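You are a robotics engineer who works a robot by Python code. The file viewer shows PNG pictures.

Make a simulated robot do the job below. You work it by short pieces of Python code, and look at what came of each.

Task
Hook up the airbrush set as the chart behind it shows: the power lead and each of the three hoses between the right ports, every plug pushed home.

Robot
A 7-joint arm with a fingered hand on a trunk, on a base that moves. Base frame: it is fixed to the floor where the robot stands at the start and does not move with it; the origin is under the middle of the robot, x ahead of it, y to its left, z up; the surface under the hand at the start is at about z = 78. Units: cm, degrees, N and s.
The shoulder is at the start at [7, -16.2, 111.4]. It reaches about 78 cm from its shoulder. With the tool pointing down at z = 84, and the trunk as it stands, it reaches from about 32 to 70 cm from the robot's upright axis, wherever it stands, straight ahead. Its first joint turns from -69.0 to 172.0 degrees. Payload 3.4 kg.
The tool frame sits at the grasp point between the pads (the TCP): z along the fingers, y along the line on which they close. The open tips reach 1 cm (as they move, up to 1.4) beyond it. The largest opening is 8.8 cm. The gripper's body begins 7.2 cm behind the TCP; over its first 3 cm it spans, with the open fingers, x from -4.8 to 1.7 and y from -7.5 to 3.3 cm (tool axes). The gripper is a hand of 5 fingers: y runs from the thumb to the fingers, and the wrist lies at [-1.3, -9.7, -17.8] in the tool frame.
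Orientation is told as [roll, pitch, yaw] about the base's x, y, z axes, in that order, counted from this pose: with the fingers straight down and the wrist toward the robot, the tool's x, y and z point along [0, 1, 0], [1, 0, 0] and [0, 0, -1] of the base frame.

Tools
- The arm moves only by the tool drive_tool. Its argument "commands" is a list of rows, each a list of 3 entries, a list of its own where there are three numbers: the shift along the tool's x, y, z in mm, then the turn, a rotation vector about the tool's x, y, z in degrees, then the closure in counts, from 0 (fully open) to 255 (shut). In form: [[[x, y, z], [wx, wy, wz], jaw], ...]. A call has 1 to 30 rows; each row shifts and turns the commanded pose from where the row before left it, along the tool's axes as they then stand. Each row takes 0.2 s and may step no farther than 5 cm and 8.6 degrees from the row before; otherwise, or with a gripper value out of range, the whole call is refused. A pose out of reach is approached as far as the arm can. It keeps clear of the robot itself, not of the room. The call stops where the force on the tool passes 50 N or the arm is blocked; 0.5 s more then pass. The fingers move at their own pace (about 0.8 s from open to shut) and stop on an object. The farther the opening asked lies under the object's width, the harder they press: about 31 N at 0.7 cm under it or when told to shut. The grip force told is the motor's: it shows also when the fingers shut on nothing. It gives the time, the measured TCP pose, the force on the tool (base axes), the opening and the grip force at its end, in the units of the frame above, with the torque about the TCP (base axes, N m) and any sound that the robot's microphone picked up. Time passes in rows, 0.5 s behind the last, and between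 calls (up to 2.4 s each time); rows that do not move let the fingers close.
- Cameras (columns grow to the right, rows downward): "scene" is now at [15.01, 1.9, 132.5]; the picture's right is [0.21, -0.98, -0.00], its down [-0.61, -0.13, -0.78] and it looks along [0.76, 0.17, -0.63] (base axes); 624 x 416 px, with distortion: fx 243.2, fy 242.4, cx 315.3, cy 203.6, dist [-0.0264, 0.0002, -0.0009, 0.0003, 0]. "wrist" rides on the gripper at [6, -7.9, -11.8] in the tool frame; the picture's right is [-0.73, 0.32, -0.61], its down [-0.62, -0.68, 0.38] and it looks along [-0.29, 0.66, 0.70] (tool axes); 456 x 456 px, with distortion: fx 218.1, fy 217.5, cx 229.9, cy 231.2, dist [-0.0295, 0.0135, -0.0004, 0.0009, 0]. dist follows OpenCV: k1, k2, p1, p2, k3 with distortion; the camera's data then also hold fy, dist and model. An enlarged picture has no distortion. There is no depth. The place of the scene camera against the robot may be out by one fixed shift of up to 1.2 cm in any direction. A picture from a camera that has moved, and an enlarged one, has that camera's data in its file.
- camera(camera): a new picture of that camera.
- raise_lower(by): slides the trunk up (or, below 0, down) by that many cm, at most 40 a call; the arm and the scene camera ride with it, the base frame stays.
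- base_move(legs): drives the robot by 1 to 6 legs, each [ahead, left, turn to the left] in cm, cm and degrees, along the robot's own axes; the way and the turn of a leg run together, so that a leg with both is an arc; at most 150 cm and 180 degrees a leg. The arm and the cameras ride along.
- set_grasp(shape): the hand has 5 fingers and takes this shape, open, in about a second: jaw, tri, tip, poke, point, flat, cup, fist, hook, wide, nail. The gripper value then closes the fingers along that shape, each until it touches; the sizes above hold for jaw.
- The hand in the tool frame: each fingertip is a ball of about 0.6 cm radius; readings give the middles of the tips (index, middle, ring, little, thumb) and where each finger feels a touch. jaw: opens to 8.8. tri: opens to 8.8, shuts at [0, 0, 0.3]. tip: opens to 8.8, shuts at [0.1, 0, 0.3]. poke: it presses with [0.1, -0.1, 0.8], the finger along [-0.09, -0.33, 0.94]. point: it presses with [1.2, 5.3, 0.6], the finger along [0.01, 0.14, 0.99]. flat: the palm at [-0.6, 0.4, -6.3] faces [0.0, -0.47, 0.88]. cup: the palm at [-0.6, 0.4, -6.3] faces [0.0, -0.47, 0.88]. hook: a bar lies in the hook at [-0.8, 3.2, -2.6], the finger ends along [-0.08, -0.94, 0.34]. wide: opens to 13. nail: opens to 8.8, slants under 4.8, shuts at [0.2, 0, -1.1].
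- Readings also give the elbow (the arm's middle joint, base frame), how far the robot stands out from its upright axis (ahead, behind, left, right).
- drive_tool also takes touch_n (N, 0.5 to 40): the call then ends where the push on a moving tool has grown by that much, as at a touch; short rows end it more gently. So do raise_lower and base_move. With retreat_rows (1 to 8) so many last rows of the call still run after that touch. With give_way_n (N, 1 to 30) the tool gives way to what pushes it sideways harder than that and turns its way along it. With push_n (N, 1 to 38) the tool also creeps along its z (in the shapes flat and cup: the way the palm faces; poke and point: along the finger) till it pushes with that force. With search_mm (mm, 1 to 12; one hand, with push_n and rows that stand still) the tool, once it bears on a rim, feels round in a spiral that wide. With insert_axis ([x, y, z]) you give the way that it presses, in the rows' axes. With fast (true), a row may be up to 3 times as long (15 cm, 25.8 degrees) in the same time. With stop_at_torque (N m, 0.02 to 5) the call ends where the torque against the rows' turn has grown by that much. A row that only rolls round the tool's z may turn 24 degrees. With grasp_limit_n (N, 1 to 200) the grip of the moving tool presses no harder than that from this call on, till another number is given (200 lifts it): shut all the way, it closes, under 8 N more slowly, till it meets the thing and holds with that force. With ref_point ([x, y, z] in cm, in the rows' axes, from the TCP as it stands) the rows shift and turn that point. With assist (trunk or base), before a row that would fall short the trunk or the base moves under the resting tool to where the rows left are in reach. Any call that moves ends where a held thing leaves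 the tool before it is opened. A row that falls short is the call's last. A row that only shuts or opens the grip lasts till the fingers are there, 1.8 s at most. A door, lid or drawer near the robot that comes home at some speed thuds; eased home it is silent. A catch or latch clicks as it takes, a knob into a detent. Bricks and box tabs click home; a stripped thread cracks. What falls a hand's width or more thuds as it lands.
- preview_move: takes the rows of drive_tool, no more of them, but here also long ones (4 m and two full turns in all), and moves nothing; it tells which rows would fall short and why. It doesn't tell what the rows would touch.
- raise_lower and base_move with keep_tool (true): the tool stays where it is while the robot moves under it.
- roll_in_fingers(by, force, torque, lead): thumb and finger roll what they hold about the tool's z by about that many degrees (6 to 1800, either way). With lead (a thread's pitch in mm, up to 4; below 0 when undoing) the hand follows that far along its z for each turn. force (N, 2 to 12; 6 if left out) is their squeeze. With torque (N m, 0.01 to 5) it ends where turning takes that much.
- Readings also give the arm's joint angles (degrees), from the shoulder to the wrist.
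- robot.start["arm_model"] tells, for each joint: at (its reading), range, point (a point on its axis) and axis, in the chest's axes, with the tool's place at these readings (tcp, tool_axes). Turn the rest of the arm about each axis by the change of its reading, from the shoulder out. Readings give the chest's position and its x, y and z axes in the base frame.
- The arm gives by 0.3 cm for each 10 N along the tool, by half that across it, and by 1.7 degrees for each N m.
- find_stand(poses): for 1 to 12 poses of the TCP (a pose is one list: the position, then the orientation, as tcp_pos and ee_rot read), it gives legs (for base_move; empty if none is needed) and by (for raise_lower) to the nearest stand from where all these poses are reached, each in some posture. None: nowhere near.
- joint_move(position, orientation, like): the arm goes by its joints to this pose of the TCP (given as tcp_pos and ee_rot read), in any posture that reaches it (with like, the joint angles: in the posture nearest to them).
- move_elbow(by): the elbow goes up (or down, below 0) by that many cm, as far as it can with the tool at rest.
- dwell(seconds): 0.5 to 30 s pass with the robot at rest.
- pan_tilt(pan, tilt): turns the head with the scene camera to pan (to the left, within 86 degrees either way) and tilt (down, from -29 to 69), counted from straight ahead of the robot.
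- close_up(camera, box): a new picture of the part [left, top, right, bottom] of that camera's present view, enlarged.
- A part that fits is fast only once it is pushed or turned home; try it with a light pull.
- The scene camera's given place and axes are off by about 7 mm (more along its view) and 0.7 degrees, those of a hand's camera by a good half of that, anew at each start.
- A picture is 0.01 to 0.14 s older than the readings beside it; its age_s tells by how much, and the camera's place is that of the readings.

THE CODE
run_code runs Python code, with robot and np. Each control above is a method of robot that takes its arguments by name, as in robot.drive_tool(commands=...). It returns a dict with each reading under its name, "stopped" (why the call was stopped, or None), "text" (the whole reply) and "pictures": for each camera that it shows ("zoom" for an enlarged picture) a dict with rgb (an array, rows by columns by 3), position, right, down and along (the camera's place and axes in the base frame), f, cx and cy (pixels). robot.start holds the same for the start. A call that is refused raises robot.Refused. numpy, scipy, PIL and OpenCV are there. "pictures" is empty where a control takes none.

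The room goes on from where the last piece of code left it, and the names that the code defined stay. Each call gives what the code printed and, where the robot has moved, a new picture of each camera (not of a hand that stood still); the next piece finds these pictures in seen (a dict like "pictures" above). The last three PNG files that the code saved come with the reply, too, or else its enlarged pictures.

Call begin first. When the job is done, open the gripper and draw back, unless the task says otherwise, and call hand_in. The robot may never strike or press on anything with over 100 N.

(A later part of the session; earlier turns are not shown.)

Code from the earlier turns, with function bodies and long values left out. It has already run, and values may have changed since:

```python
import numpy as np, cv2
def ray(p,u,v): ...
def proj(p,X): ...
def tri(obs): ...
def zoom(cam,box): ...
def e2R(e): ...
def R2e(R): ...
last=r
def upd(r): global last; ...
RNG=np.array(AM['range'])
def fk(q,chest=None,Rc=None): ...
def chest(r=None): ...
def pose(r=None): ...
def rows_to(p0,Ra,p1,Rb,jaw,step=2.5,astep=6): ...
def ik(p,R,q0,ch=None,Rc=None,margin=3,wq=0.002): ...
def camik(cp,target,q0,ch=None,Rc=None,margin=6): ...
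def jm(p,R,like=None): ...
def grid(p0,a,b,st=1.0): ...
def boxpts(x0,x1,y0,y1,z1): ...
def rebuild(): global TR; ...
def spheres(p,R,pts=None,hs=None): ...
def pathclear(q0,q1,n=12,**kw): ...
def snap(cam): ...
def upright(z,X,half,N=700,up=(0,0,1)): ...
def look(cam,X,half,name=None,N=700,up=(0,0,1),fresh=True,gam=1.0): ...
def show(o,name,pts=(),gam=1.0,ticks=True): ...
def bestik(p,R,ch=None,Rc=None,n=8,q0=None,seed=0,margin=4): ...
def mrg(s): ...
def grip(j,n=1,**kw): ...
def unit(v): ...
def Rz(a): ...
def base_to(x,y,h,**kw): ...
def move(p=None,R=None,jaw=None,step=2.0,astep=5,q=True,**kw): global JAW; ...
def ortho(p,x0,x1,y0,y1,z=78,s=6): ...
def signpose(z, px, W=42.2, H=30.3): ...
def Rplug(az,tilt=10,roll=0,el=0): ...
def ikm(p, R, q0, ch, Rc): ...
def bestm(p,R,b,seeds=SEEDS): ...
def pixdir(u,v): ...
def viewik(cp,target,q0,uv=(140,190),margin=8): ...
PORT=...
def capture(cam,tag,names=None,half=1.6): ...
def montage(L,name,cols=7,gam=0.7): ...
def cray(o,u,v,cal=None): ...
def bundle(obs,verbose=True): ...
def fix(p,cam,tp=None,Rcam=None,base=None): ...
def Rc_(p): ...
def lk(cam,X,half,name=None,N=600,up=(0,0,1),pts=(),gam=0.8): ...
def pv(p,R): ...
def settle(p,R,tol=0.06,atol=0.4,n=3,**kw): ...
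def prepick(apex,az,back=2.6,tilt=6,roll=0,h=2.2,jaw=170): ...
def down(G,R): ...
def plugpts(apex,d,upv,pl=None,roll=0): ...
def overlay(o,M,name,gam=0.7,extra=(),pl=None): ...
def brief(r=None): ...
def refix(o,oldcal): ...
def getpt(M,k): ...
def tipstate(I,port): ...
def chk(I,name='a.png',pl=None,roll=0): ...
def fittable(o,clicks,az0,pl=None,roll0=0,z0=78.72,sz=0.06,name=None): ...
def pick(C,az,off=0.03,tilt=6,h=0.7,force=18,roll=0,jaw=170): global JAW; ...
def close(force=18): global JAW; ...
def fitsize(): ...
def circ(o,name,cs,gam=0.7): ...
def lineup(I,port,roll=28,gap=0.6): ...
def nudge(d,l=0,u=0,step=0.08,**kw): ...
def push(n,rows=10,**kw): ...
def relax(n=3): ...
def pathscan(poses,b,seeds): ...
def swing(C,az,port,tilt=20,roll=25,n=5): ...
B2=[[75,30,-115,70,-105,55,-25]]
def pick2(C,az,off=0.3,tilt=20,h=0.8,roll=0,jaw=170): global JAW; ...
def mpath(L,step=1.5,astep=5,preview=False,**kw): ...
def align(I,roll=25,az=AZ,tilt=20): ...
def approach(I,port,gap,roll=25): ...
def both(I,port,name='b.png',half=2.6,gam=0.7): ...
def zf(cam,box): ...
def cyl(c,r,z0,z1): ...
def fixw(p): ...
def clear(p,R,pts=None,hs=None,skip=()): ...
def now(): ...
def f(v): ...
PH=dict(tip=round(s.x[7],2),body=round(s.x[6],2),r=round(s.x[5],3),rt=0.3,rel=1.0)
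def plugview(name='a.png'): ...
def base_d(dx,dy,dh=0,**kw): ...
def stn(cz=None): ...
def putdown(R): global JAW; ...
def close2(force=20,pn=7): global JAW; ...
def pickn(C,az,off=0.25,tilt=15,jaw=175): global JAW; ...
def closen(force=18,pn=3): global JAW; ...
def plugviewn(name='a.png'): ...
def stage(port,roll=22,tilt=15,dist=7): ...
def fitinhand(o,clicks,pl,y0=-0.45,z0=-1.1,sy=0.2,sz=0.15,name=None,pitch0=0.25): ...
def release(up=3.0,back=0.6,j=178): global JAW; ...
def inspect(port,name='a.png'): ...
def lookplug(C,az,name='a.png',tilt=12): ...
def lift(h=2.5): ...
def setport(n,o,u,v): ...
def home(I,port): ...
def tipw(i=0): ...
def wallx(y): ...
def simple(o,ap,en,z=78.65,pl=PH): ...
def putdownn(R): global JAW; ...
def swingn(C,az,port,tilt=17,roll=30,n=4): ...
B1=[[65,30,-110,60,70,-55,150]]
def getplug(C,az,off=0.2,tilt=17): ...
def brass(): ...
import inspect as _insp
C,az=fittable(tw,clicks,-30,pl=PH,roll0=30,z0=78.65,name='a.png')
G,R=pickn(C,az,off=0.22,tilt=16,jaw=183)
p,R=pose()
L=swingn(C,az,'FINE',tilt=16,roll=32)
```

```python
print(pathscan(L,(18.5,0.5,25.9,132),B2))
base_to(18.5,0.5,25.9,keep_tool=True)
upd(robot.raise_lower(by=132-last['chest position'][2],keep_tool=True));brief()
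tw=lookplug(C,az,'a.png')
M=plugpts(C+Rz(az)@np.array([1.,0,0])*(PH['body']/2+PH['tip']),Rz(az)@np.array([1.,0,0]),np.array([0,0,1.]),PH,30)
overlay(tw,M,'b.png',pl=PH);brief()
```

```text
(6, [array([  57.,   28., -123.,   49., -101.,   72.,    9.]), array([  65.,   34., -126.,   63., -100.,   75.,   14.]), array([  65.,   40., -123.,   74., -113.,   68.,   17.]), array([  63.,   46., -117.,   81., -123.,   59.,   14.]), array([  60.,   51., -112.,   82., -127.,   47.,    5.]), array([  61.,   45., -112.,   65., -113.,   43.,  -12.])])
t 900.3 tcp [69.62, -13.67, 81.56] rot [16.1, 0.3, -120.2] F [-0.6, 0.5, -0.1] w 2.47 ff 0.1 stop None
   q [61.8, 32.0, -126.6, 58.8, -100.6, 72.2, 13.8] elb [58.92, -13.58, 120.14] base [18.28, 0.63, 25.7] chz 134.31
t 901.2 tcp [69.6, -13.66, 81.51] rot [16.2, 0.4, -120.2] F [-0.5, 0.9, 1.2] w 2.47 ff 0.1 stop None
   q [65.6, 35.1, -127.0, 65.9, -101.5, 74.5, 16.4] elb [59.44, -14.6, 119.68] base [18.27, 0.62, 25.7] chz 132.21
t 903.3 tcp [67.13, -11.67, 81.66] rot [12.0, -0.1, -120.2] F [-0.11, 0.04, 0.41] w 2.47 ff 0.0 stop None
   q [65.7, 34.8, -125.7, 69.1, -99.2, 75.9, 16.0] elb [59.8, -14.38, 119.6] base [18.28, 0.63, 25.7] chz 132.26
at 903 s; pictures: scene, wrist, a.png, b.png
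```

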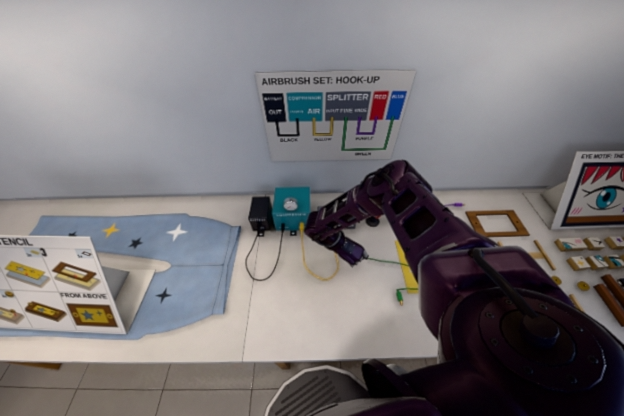

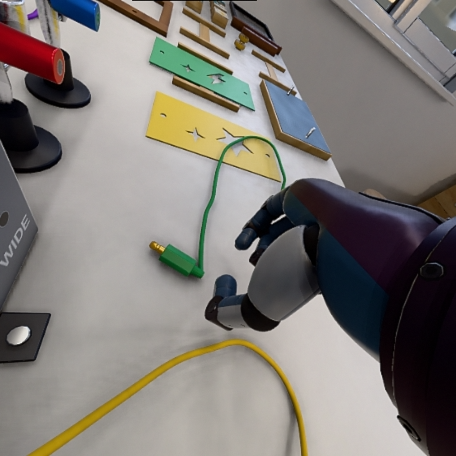

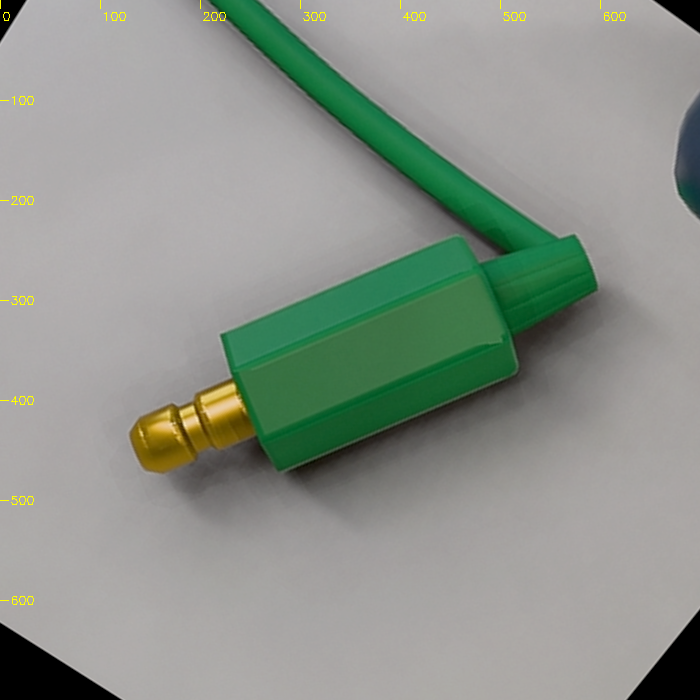

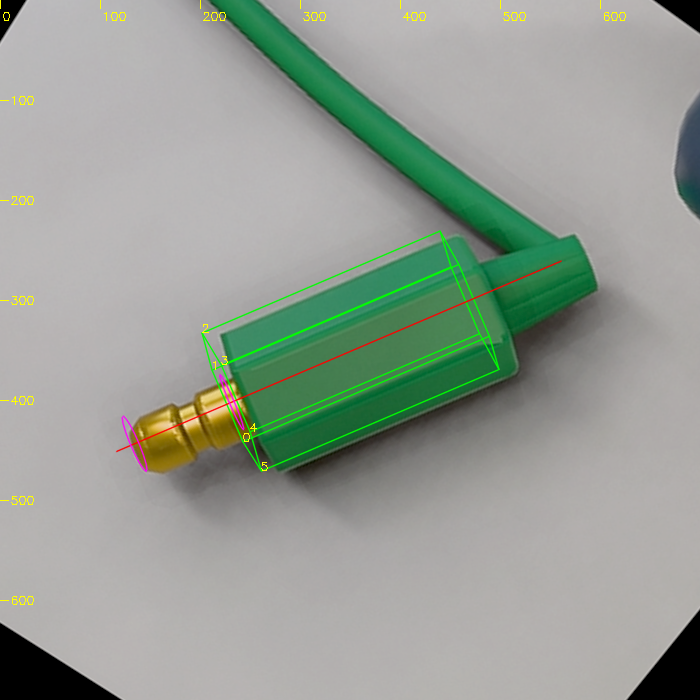

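```python
clicks={'f2':(220,334),'f1':(229,373),'f0':(254,442),'f5':(282,472),'b2':(461,234),'b1':(476,270),'b0':(507,341),'b5':(519,371),'apex':(132,451)}
C,az=fittable(tw,clicks,-30,pl=PH,roll0=30,z0=78.65)
G,R=pickn(C,az,off=0.22,tilt=16,jaw=183)
print(last['fingertips'],last['grip_width'])
o=plugviewn('a.png');brief()
```

```text
centre [ 69.98 -13.2   78.65] az,el,roll [-32.04  -1.92  30.  ] res 1.6
   err [ 0.15 -0.02  0.74] 0.3 stopped in row 19: the force on the tool changed by as much as was asked; the commanded pose now lies on the row's line, as far along as the tool got
down [ 70.   -13.45  77.55] err (along,left,up) [ 0.16 -0.   -0.02] [-0.24, 0.24, 0.25] [None, [-0.7, 0.32, -1.93], None, None, None]
[[0.11, 1.86, -0.98], [-0.61, -0.34, -4.06], [-2.15, -0.59, -4.61], [-3.1, -0.69, -5.15], [0.18, -1.87, -1.17]] 2.48
t 910.6 tcp [70.0, -13.45, 77.55] rot [16.1, -0.1, -122.2] F [-0.24, 0.24, 0.25] w 2.48 ff 0.1 stop None
   q [57.4, 27.9, -124.2, 47.5, -97.8, 71.8, 8.9] elb [57.73, -11.87, 115.6] base [18.28, 0.63, 25.7] chz 132.26
    touch : [None, [-0.7, 0.32, -1.93], None, None, None]
at 911 s; pictures: scene, wrist, a.png
```

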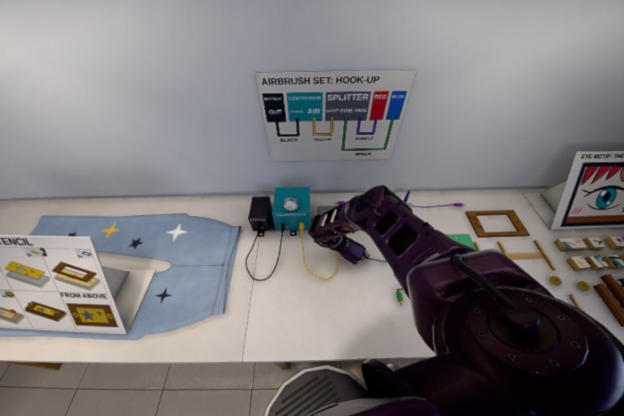

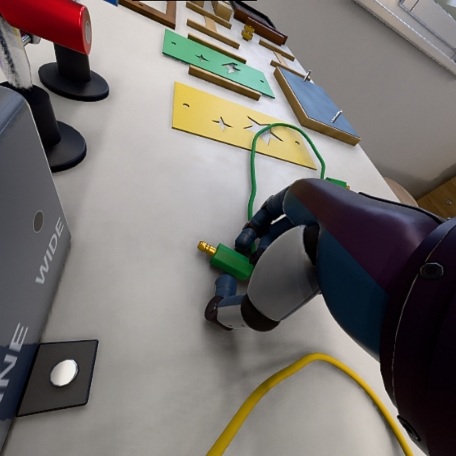

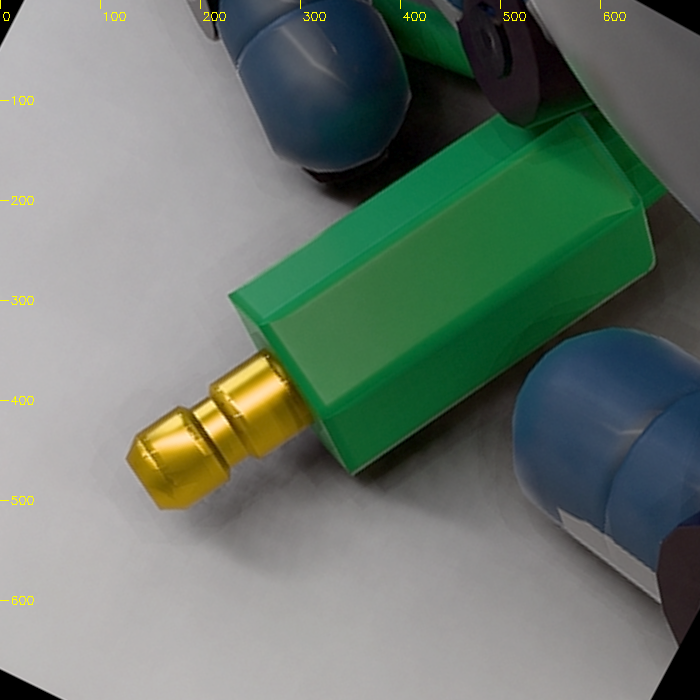

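```python
d=Rz(az)@np.array([1.,0,0]);p,_=pose()
move(p+[0,0,0.6]-d*0.33,R,step=0.2,q=False);upd(robot.dwell(seconds=0.5))
p,_=pose();move(p+[0,0,-1.2],R,step=0.08,q=False,touch_n=2.5);upd(robot.dwell(seconds=0.5))
p,_=pose();print(Rz(-az)@(p-G),last.get('touch'),last['fingertips'],last['mean force'])
o=plugviewn('a.png')
```

```text
err [0.04 0.14 0.46] 0.5 stopped in row 11: the force on the tool changed by as much as was asked; the commanded pose now lies on the row's line, as far along as the tool got
[-0.21  0.06  0.01] [[-0.14, 1.51, -0.46], None, None, None, None] [[0.1, 1.9, -1.11], [-0.7, -0.31, -3.9], [-2.15, -0.59, -4.61], [-3.1, -0.69, -5.15], [0.18, -1.87, -1.17]] [0.0, 0.27, 1.08]
at 915 s; pictures: scene, wrist, a.png
```

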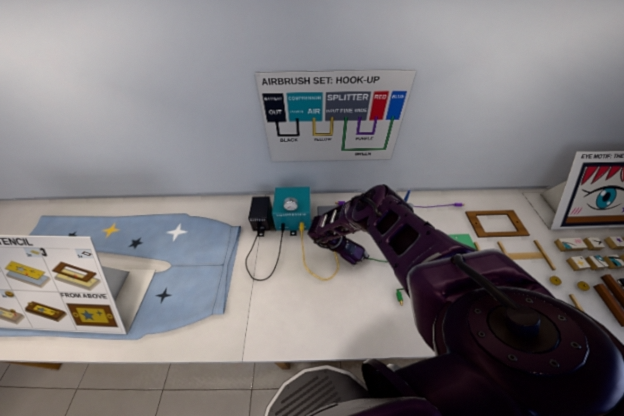

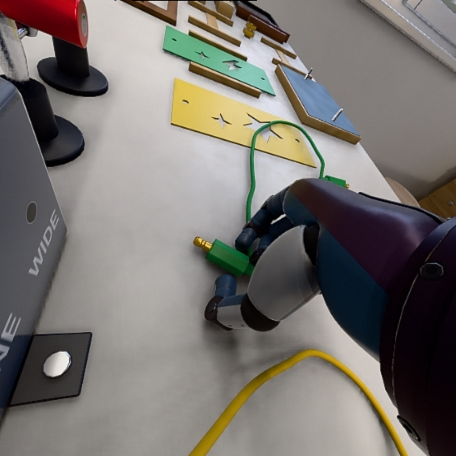

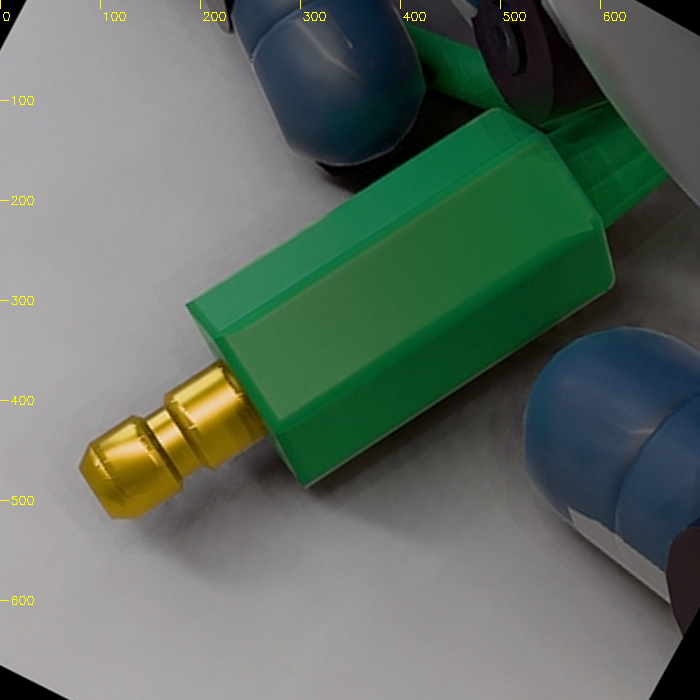

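```python
closen()
t=[x for x in last.get('touch',[]) if x]
ok=last['finger_force']>6.5 and len(t)==2 and max(x[2] for x in t)<-0.93 and last['grip_width']>0.5
if ok: ok=lift()
hw=plugviewn('a.png');print('ok',ok,last['fingertips'])
```

```text
[69.68, -13.25, 77.59] 1.33 5.5 [-1.13, -1.14, 2.57] [[0.38, 0.61, -1.19], None, None, None, [0.08, -0.86, -1.22]]
[69.7, -13.25, 77.61] 0.94 17.2 [-0.63, -0.8, 2.19] [[0.3, 0.87, -1.07], [-0.63, -0.23, -4.89], [-2.07, -0.41, -5.49], [-3.11, -0.47, -5.91], [0.24, -1.11, -1.29]] [[0.22, 0.71, -1.1], None, None, None, [0.19, -0.77, -1.19]]
0.88 17.6 [[0.16, 0.56, -1.2], None, None, None, [0.2, -0.73, -1.12]]
ok True [[0.3, 0.87, -1.07], [-0.63, -0.23, -4.89], [-2.07, -0.41, -5.49], [-3.11, -0.47, -5.91], [0.24, -1.11, -1.29]]
at 922 s; pictures: scene, wrist, a.png
```

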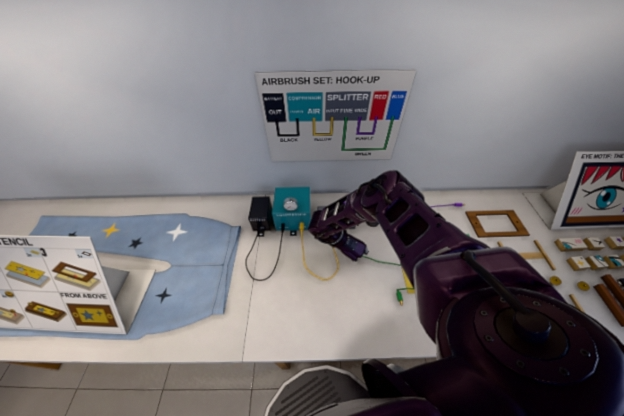

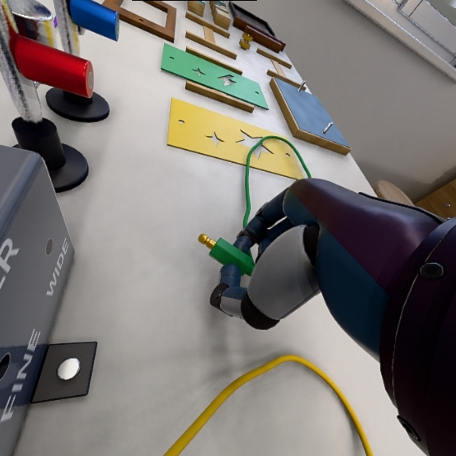

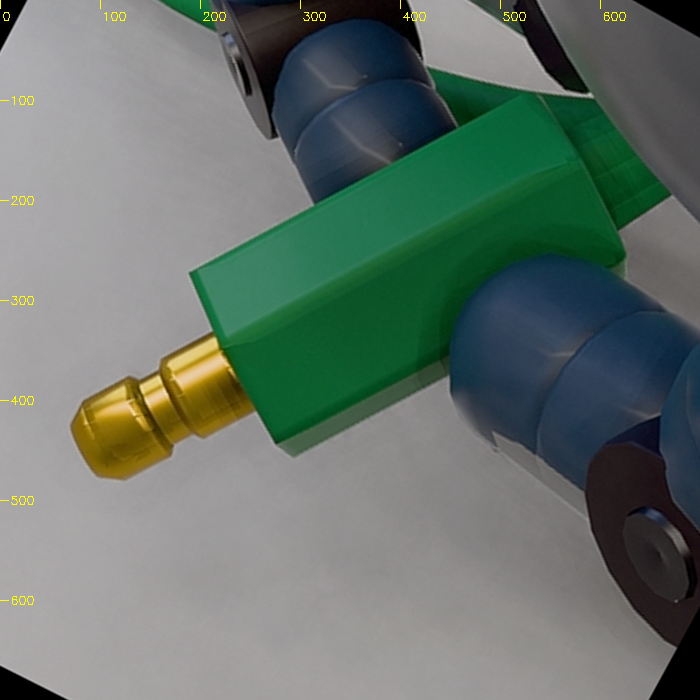

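```python
n='FINE'
mpath([stage(n,32,16)],step=1,astep=3,touch_n=5);upd(robot.dwell(seconds=0.6))
hw=plugviewn('a.png');pv_=lk('wrist',PORT[n],1.6,'b.png',N=400,pts=[PORT[n]]);print(last['touch'],last['grip_width'],PORT[n])
```

```text
t 925.1 tcp [72.78, -7.81, 81.6] rot [16.1, 31.8, -93.7] F [0.1, 0.5, -0.5] w 0.88 ff 17.4 stop None
   q [64.9, 49.4, -121.0, 81.8, -126.0, 43.9, 8.8] elb [58.39, -21.57, 121.59] base [18.28, 0.63, 25.7] chz 132.33
    touch : [[0.29, 0.6, -1.14], None, None, None, [0.24, -0.73, -1.18]]
[[0.42, 0.61, -1.2], None, None, None, [0.28, -0.64, -1.12]] 0.88 [79.52 -8.47 82.62]
at 926 s; pictures: scene, wrist, a.png, b.png
```

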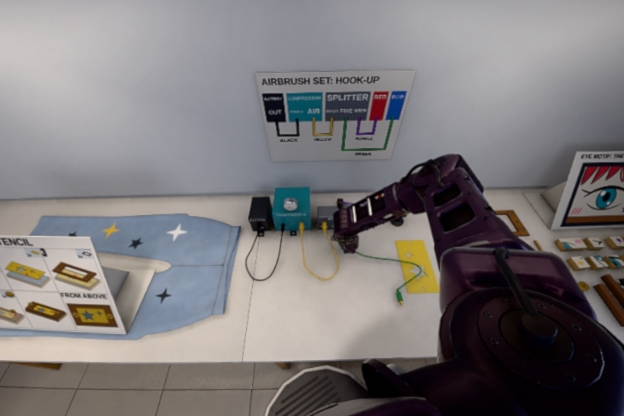

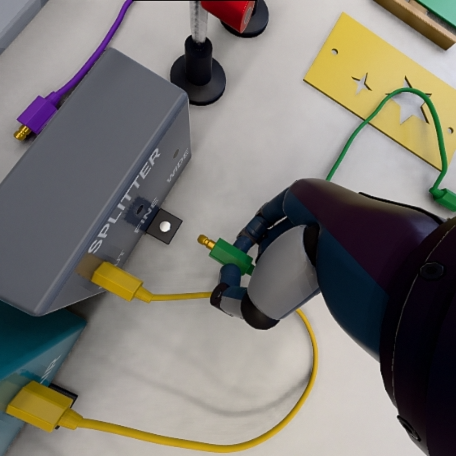

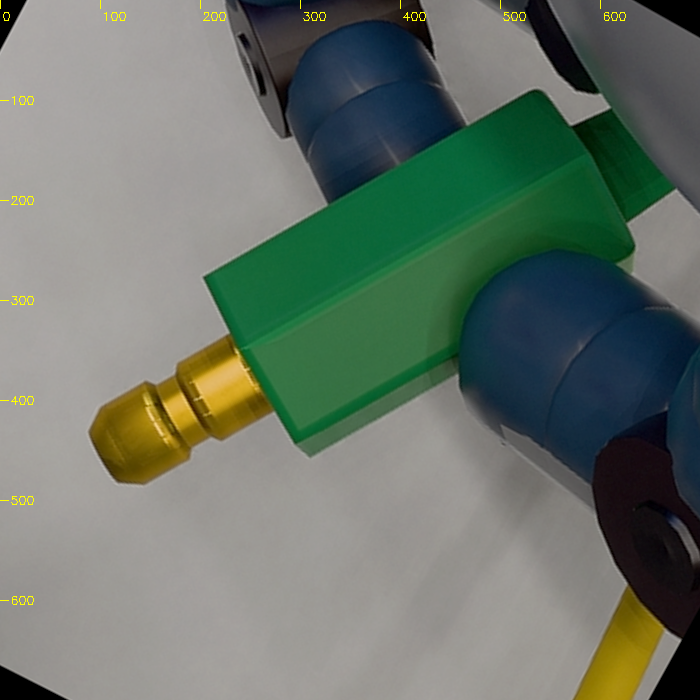

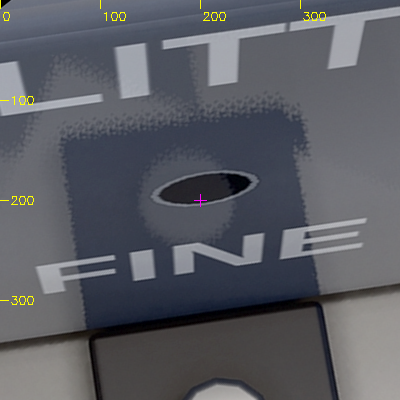

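```python
clicks={'f2':(203,276),'f1':(243,347),'f0':(297,443),'f5':(310,458),'b2':(540,88),'b1':(590,152),'b0':(636,250),'apex':(98,455)}
I=fitinhand(hw,clicks,PH,y0=-0.1,z0=-1.1,name='a.png')
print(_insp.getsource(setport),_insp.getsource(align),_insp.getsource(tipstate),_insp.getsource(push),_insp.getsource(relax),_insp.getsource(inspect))
setport(n,pv_,205,189);print(PORT[n],I)
```

```text
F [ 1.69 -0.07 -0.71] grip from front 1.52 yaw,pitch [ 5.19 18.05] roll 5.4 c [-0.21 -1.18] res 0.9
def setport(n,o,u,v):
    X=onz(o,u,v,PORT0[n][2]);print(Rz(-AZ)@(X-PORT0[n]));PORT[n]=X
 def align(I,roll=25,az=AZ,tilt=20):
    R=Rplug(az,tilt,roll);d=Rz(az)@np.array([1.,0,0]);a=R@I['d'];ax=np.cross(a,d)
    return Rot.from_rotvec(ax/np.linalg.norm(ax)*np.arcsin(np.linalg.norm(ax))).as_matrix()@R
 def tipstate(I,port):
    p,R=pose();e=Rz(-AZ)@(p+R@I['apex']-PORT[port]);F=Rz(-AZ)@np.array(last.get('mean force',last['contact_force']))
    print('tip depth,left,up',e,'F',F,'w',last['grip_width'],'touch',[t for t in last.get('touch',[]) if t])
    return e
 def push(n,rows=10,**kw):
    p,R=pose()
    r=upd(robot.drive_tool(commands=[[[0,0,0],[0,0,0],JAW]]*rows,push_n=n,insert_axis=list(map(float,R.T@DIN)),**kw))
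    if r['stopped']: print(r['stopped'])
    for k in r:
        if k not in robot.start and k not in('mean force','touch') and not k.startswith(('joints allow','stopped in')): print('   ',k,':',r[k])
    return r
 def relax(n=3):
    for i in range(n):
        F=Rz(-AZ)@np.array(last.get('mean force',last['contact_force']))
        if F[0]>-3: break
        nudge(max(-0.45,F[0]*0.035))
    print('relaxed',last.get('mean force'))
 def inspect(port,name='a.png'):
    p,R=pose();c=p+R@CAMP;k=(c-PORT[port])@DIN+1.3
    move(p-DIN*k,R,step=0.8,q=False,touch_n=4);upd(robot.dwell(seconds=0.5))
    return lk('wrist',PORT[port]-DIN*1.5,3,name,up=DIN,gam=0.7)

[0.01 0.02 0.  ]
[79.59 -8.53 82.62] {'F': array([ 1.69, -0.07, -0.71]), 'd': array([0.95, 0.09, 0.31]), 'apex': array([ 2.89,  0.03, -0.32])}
at 926 s; pictures: a.png
```

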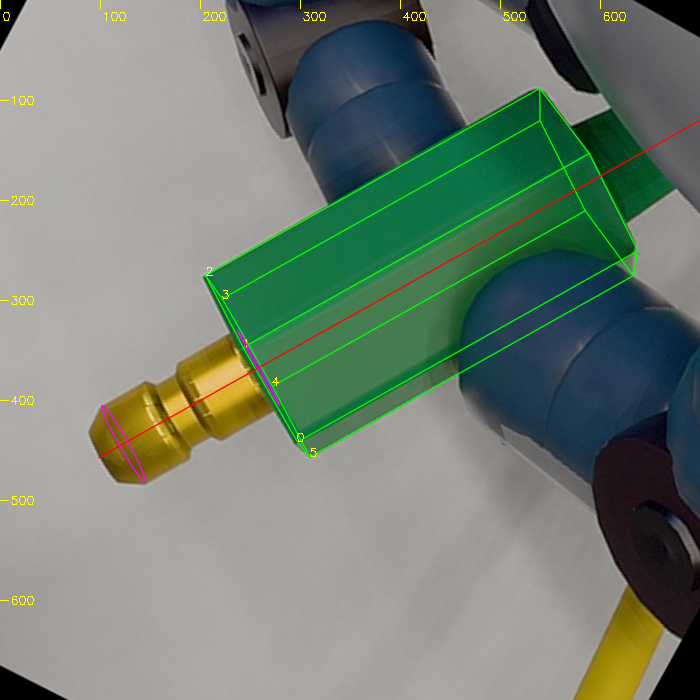

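```python
approach(I,n,1.0,32);o=both(I,n);brief()
```

```text
tip depth,left,up [-1.13 -0.04 -0.06] F [ 0.08 -0.13 -0.16] w 0.88 touch [[0.28, 0.59, -1.12], [0.2, -0.67, -1.11]]
t 928.0 tcp [75.86, -7.84, 81.44] rot [21.1, 31.9, -88.2] F [0.07, -0.13, -0.16] w 0.88 ff 18.0 stop None
   q [64.0, 47.7, -120.4, 75.3, -128.1, 39.9, 5.9] elb [58.62, -20.95, 121.13] base [18.28, 0.63, 25.7] chz 132.33
    touch : [[0.28, 0.59, -1.12], None, None, None, [0.2, -0.67, -1.11]]
at 928 s; pictures: scene, wrist, b.png
```

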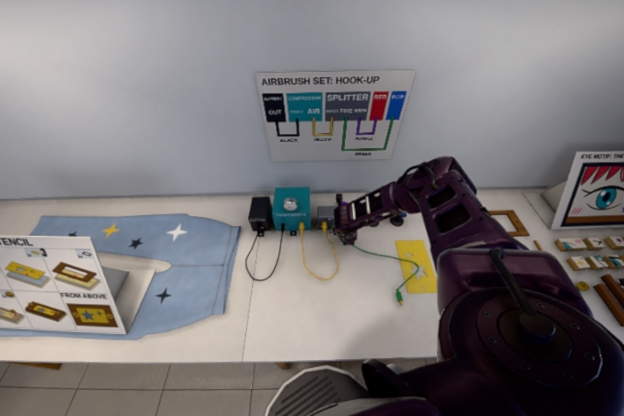

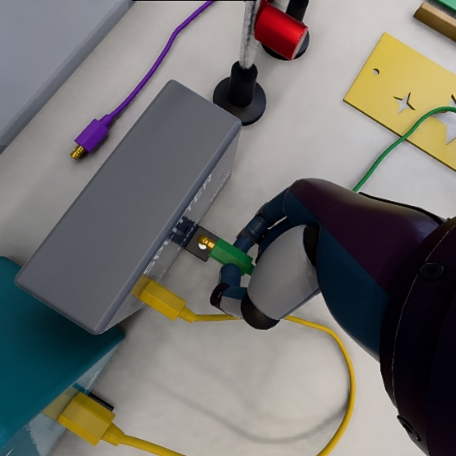

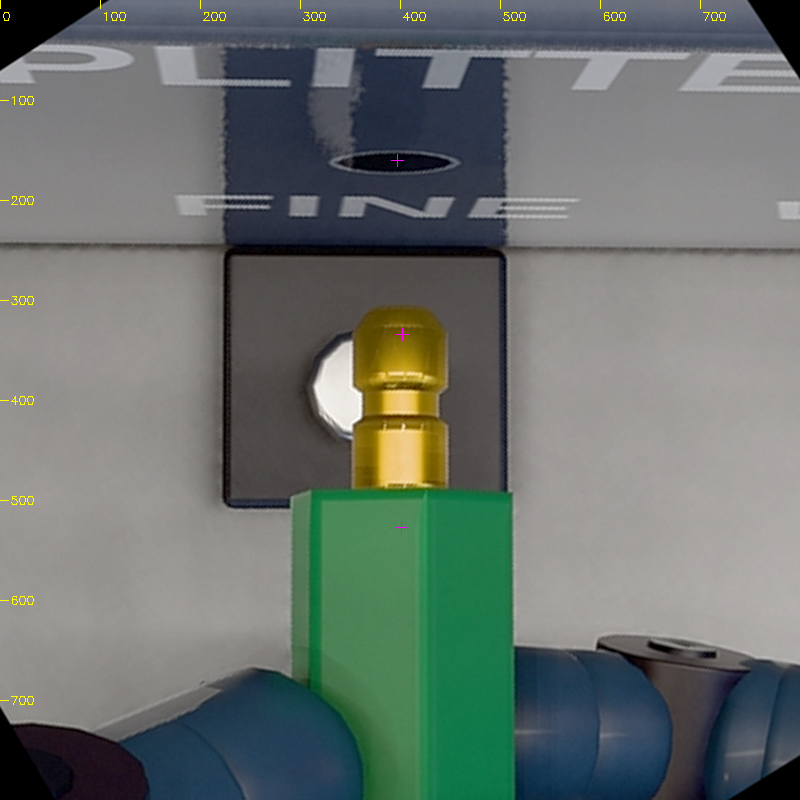

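```python
nudge(0.65,0.04,0.05,step=0.2);tipstate(I,n);both(I,n,'a.png')
nudge(1.0,step=0.07,touch_n=3);tipstate(I,n);o=both(I,n,'b.png')
```

```text
tip depth,left,up [-0.4   0.1  -0.14] F [ 0.26  0.31 -0.36] w 0.87 touch [[0.3, 0.56, -1.18], [0.19, -0.7, -1.17]]
stopped in row 14: the force on the tool changed by as much as was ask
tip depth,left,up [ 0.29  0.07 -0.17] F [-1.18 -0.75  0.15] w 0.88 touch [[0.27, 0.57, -1.23], [0.2, -0.73, -1.27]]
at 933 s; pictures: scene, wrist, a.png, b.png
```

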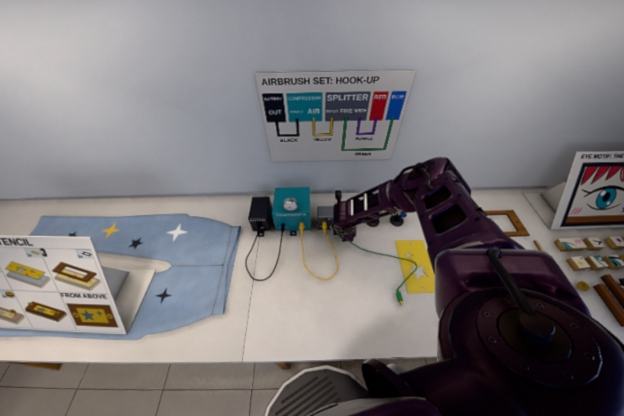

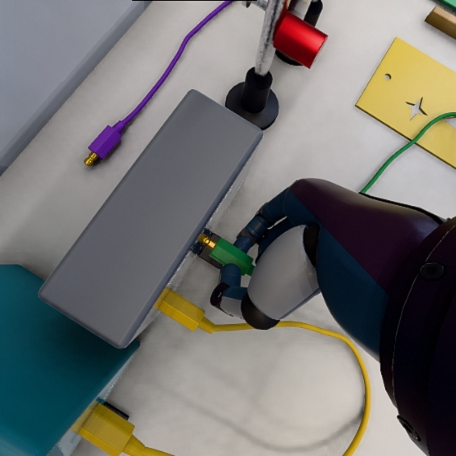

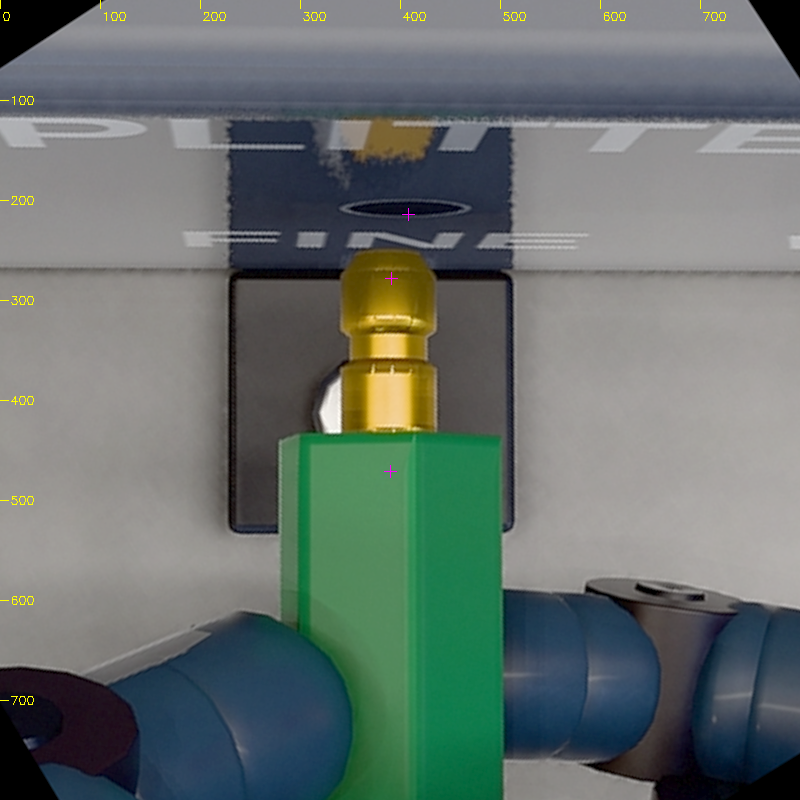

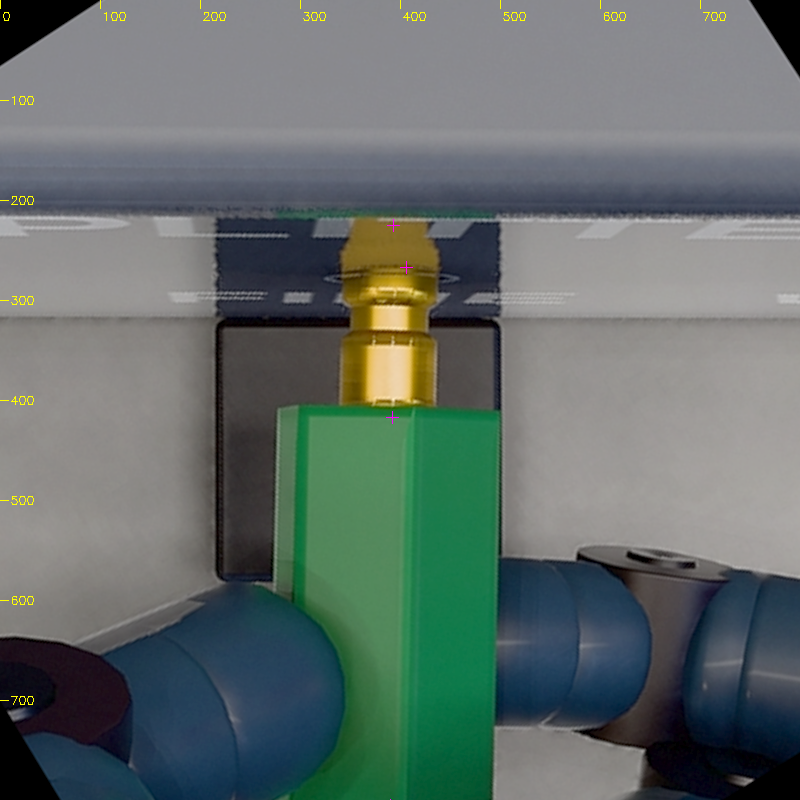

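```python
print(home(I,n));brief()
```

```text
tip depth,left,up [ 0.91  0.   -0.22] F [-6.42 -1.36 -1.25] w 0.83 touch [[0.29, 0.58, -1.09], [-0.03, -0.64, -1.2]]
    heard : snap
tip depth,left,up [ 1.42 -0.03 -0.16] F [-12.86  -1.65  -0.85] w 0.84 touch [[0.37, 0.55, -1.13], [0.04, -0.72, -1.24]]
snap
t 938.1 tcp [78.41, -7.99, 81.34] rot [21.1, 31.9, -88.4] F [-12.94, -0.82, -0.85] w 0.84 ff 20.5 stop None
   q [63.6, 44.6, -119.7, 66.0, -119.4, 37.0, -3.6] elb [59.05, -19.65, 120.46] base [18.27, 0.63, 25.7] chz 132.29
    touch : [[0.37, 0.55, -1.13], None, None, None, [0.04, -0.72, -1.24]]
    heard : snap
at 938 s; pictures: scene, wrist, a.png, b.png
```

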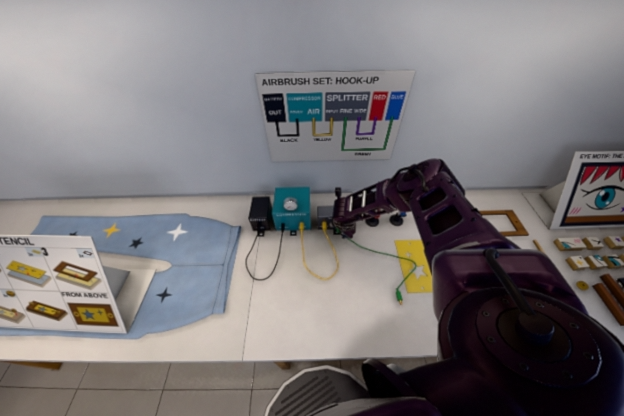

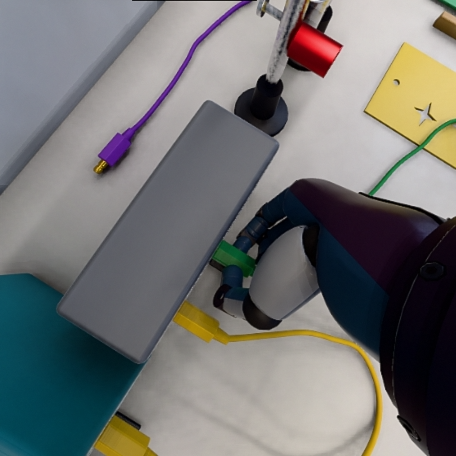

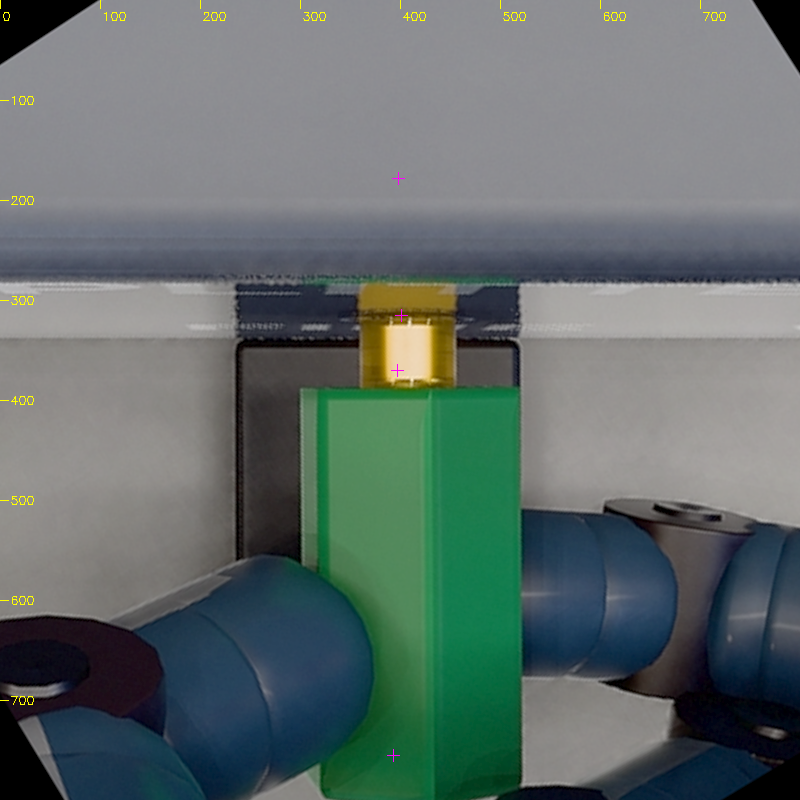

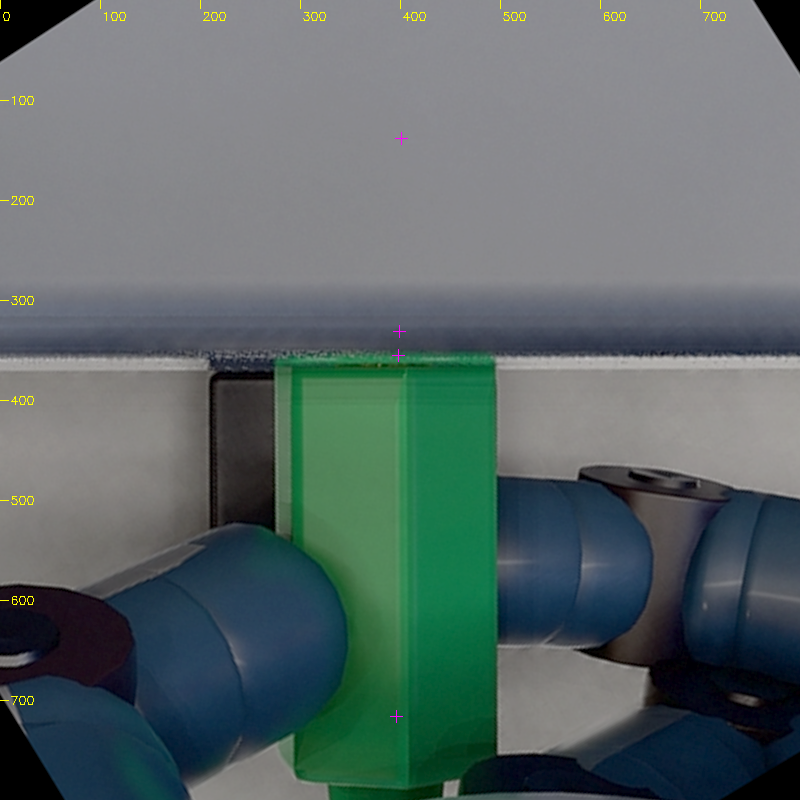

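```python
relax();release(up=3.5,back=0.5);o=inspect(n,'a.png');brief()
```

```text
relaxed [-2.04, -2.62, -1.32]
t 947.9 tcp [76.9, -9.63, 84.15] rot [21.1, 32.0, -87.9] F [-0.46, -0.08, 0.34] w 2.66 ff 0.0 stop None
   q [67.1, 52.5, -119.6, 79.1, -126.1, 41.2, 1.1] elb [58.23, -23.08, 123.13] base [18.28, 0.63, 25.7] chz 132.48
at 948 s; pictures: scene, wrist, a.png
```

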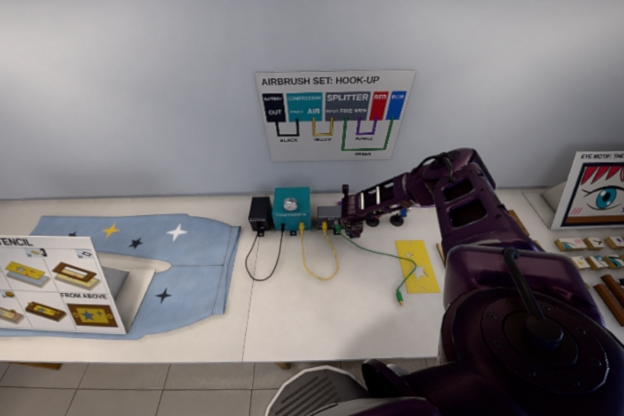

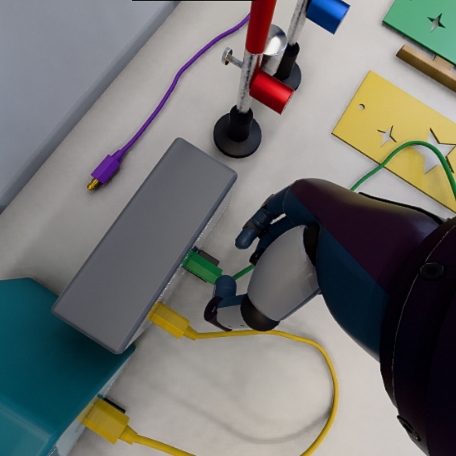

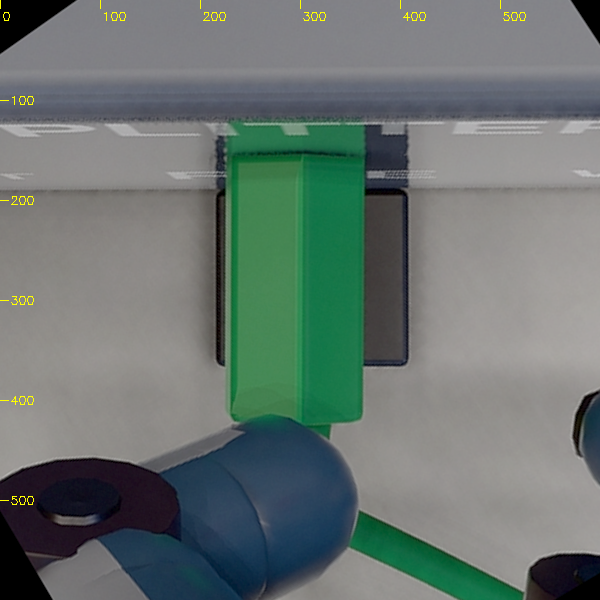

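```python
p,R=pose();move(p+[-3,-1,6],R,step=1.2,q=False,touch_n=5);upd(robot.dwell(seconds=0.5))
print(RNG);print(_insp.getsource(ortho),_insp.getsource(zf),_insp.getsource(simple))
z=zf('scene',[300,190,480,330])
im=ortho(z,45,90,-45,5,78.3,16)
print(type(im))
```

```text
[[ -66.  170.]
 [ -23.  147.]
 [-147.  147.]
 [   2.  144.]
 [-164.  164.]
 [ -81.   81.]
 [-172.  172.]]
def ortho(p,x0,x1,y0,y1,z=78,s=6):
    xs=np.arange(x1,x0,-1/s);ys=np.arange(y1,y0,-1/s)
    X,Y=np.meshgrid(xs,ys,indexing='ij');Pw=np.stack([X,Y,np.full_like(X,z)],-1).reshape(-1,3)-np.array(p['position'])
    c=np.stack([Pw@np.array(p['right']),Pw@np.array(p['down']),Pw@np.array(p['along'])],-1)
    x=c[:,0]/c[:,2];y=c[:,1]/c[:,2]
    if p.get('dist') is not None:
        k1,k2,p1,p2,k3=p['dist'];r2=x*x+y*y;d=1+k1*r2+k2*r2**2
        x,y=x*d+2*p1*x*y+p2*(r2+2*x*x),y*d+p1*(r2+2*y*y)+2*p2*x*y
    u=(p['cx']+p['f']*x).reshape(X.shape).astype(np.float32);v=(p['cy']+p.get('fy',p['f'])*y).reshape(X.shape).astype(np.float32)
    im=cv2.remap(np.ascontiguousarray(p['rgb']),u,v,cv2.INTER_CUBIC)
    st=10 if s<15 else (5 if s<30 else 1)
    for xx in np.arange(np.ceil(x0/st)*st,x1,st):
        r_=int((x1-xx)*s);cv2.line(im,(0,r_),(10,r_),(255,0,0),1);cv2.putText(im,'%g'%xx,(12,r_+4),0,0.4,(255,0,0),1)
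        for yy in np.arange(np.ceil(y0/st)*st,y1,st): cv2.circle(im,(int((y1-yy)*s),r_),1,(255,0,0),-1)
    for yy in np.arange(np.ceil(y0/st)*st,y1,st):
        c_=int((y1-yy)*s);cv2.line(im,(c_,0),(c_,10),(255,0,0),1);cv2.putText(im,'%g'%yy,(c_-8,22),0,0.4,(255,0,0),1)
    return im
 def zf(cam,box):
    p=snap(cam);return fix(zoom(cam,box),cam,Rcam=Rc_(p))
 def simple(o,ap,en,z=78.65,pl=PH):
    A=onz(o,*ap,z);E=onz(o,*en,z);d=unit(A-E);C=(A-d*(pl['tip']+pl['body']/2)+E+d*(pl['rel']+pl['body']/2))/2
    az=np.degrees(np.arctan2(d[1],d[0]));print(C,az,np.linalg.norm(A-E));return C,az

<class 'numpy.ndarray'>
at 952 s; pictures: scene, wrist, 1053_zoom.png
```

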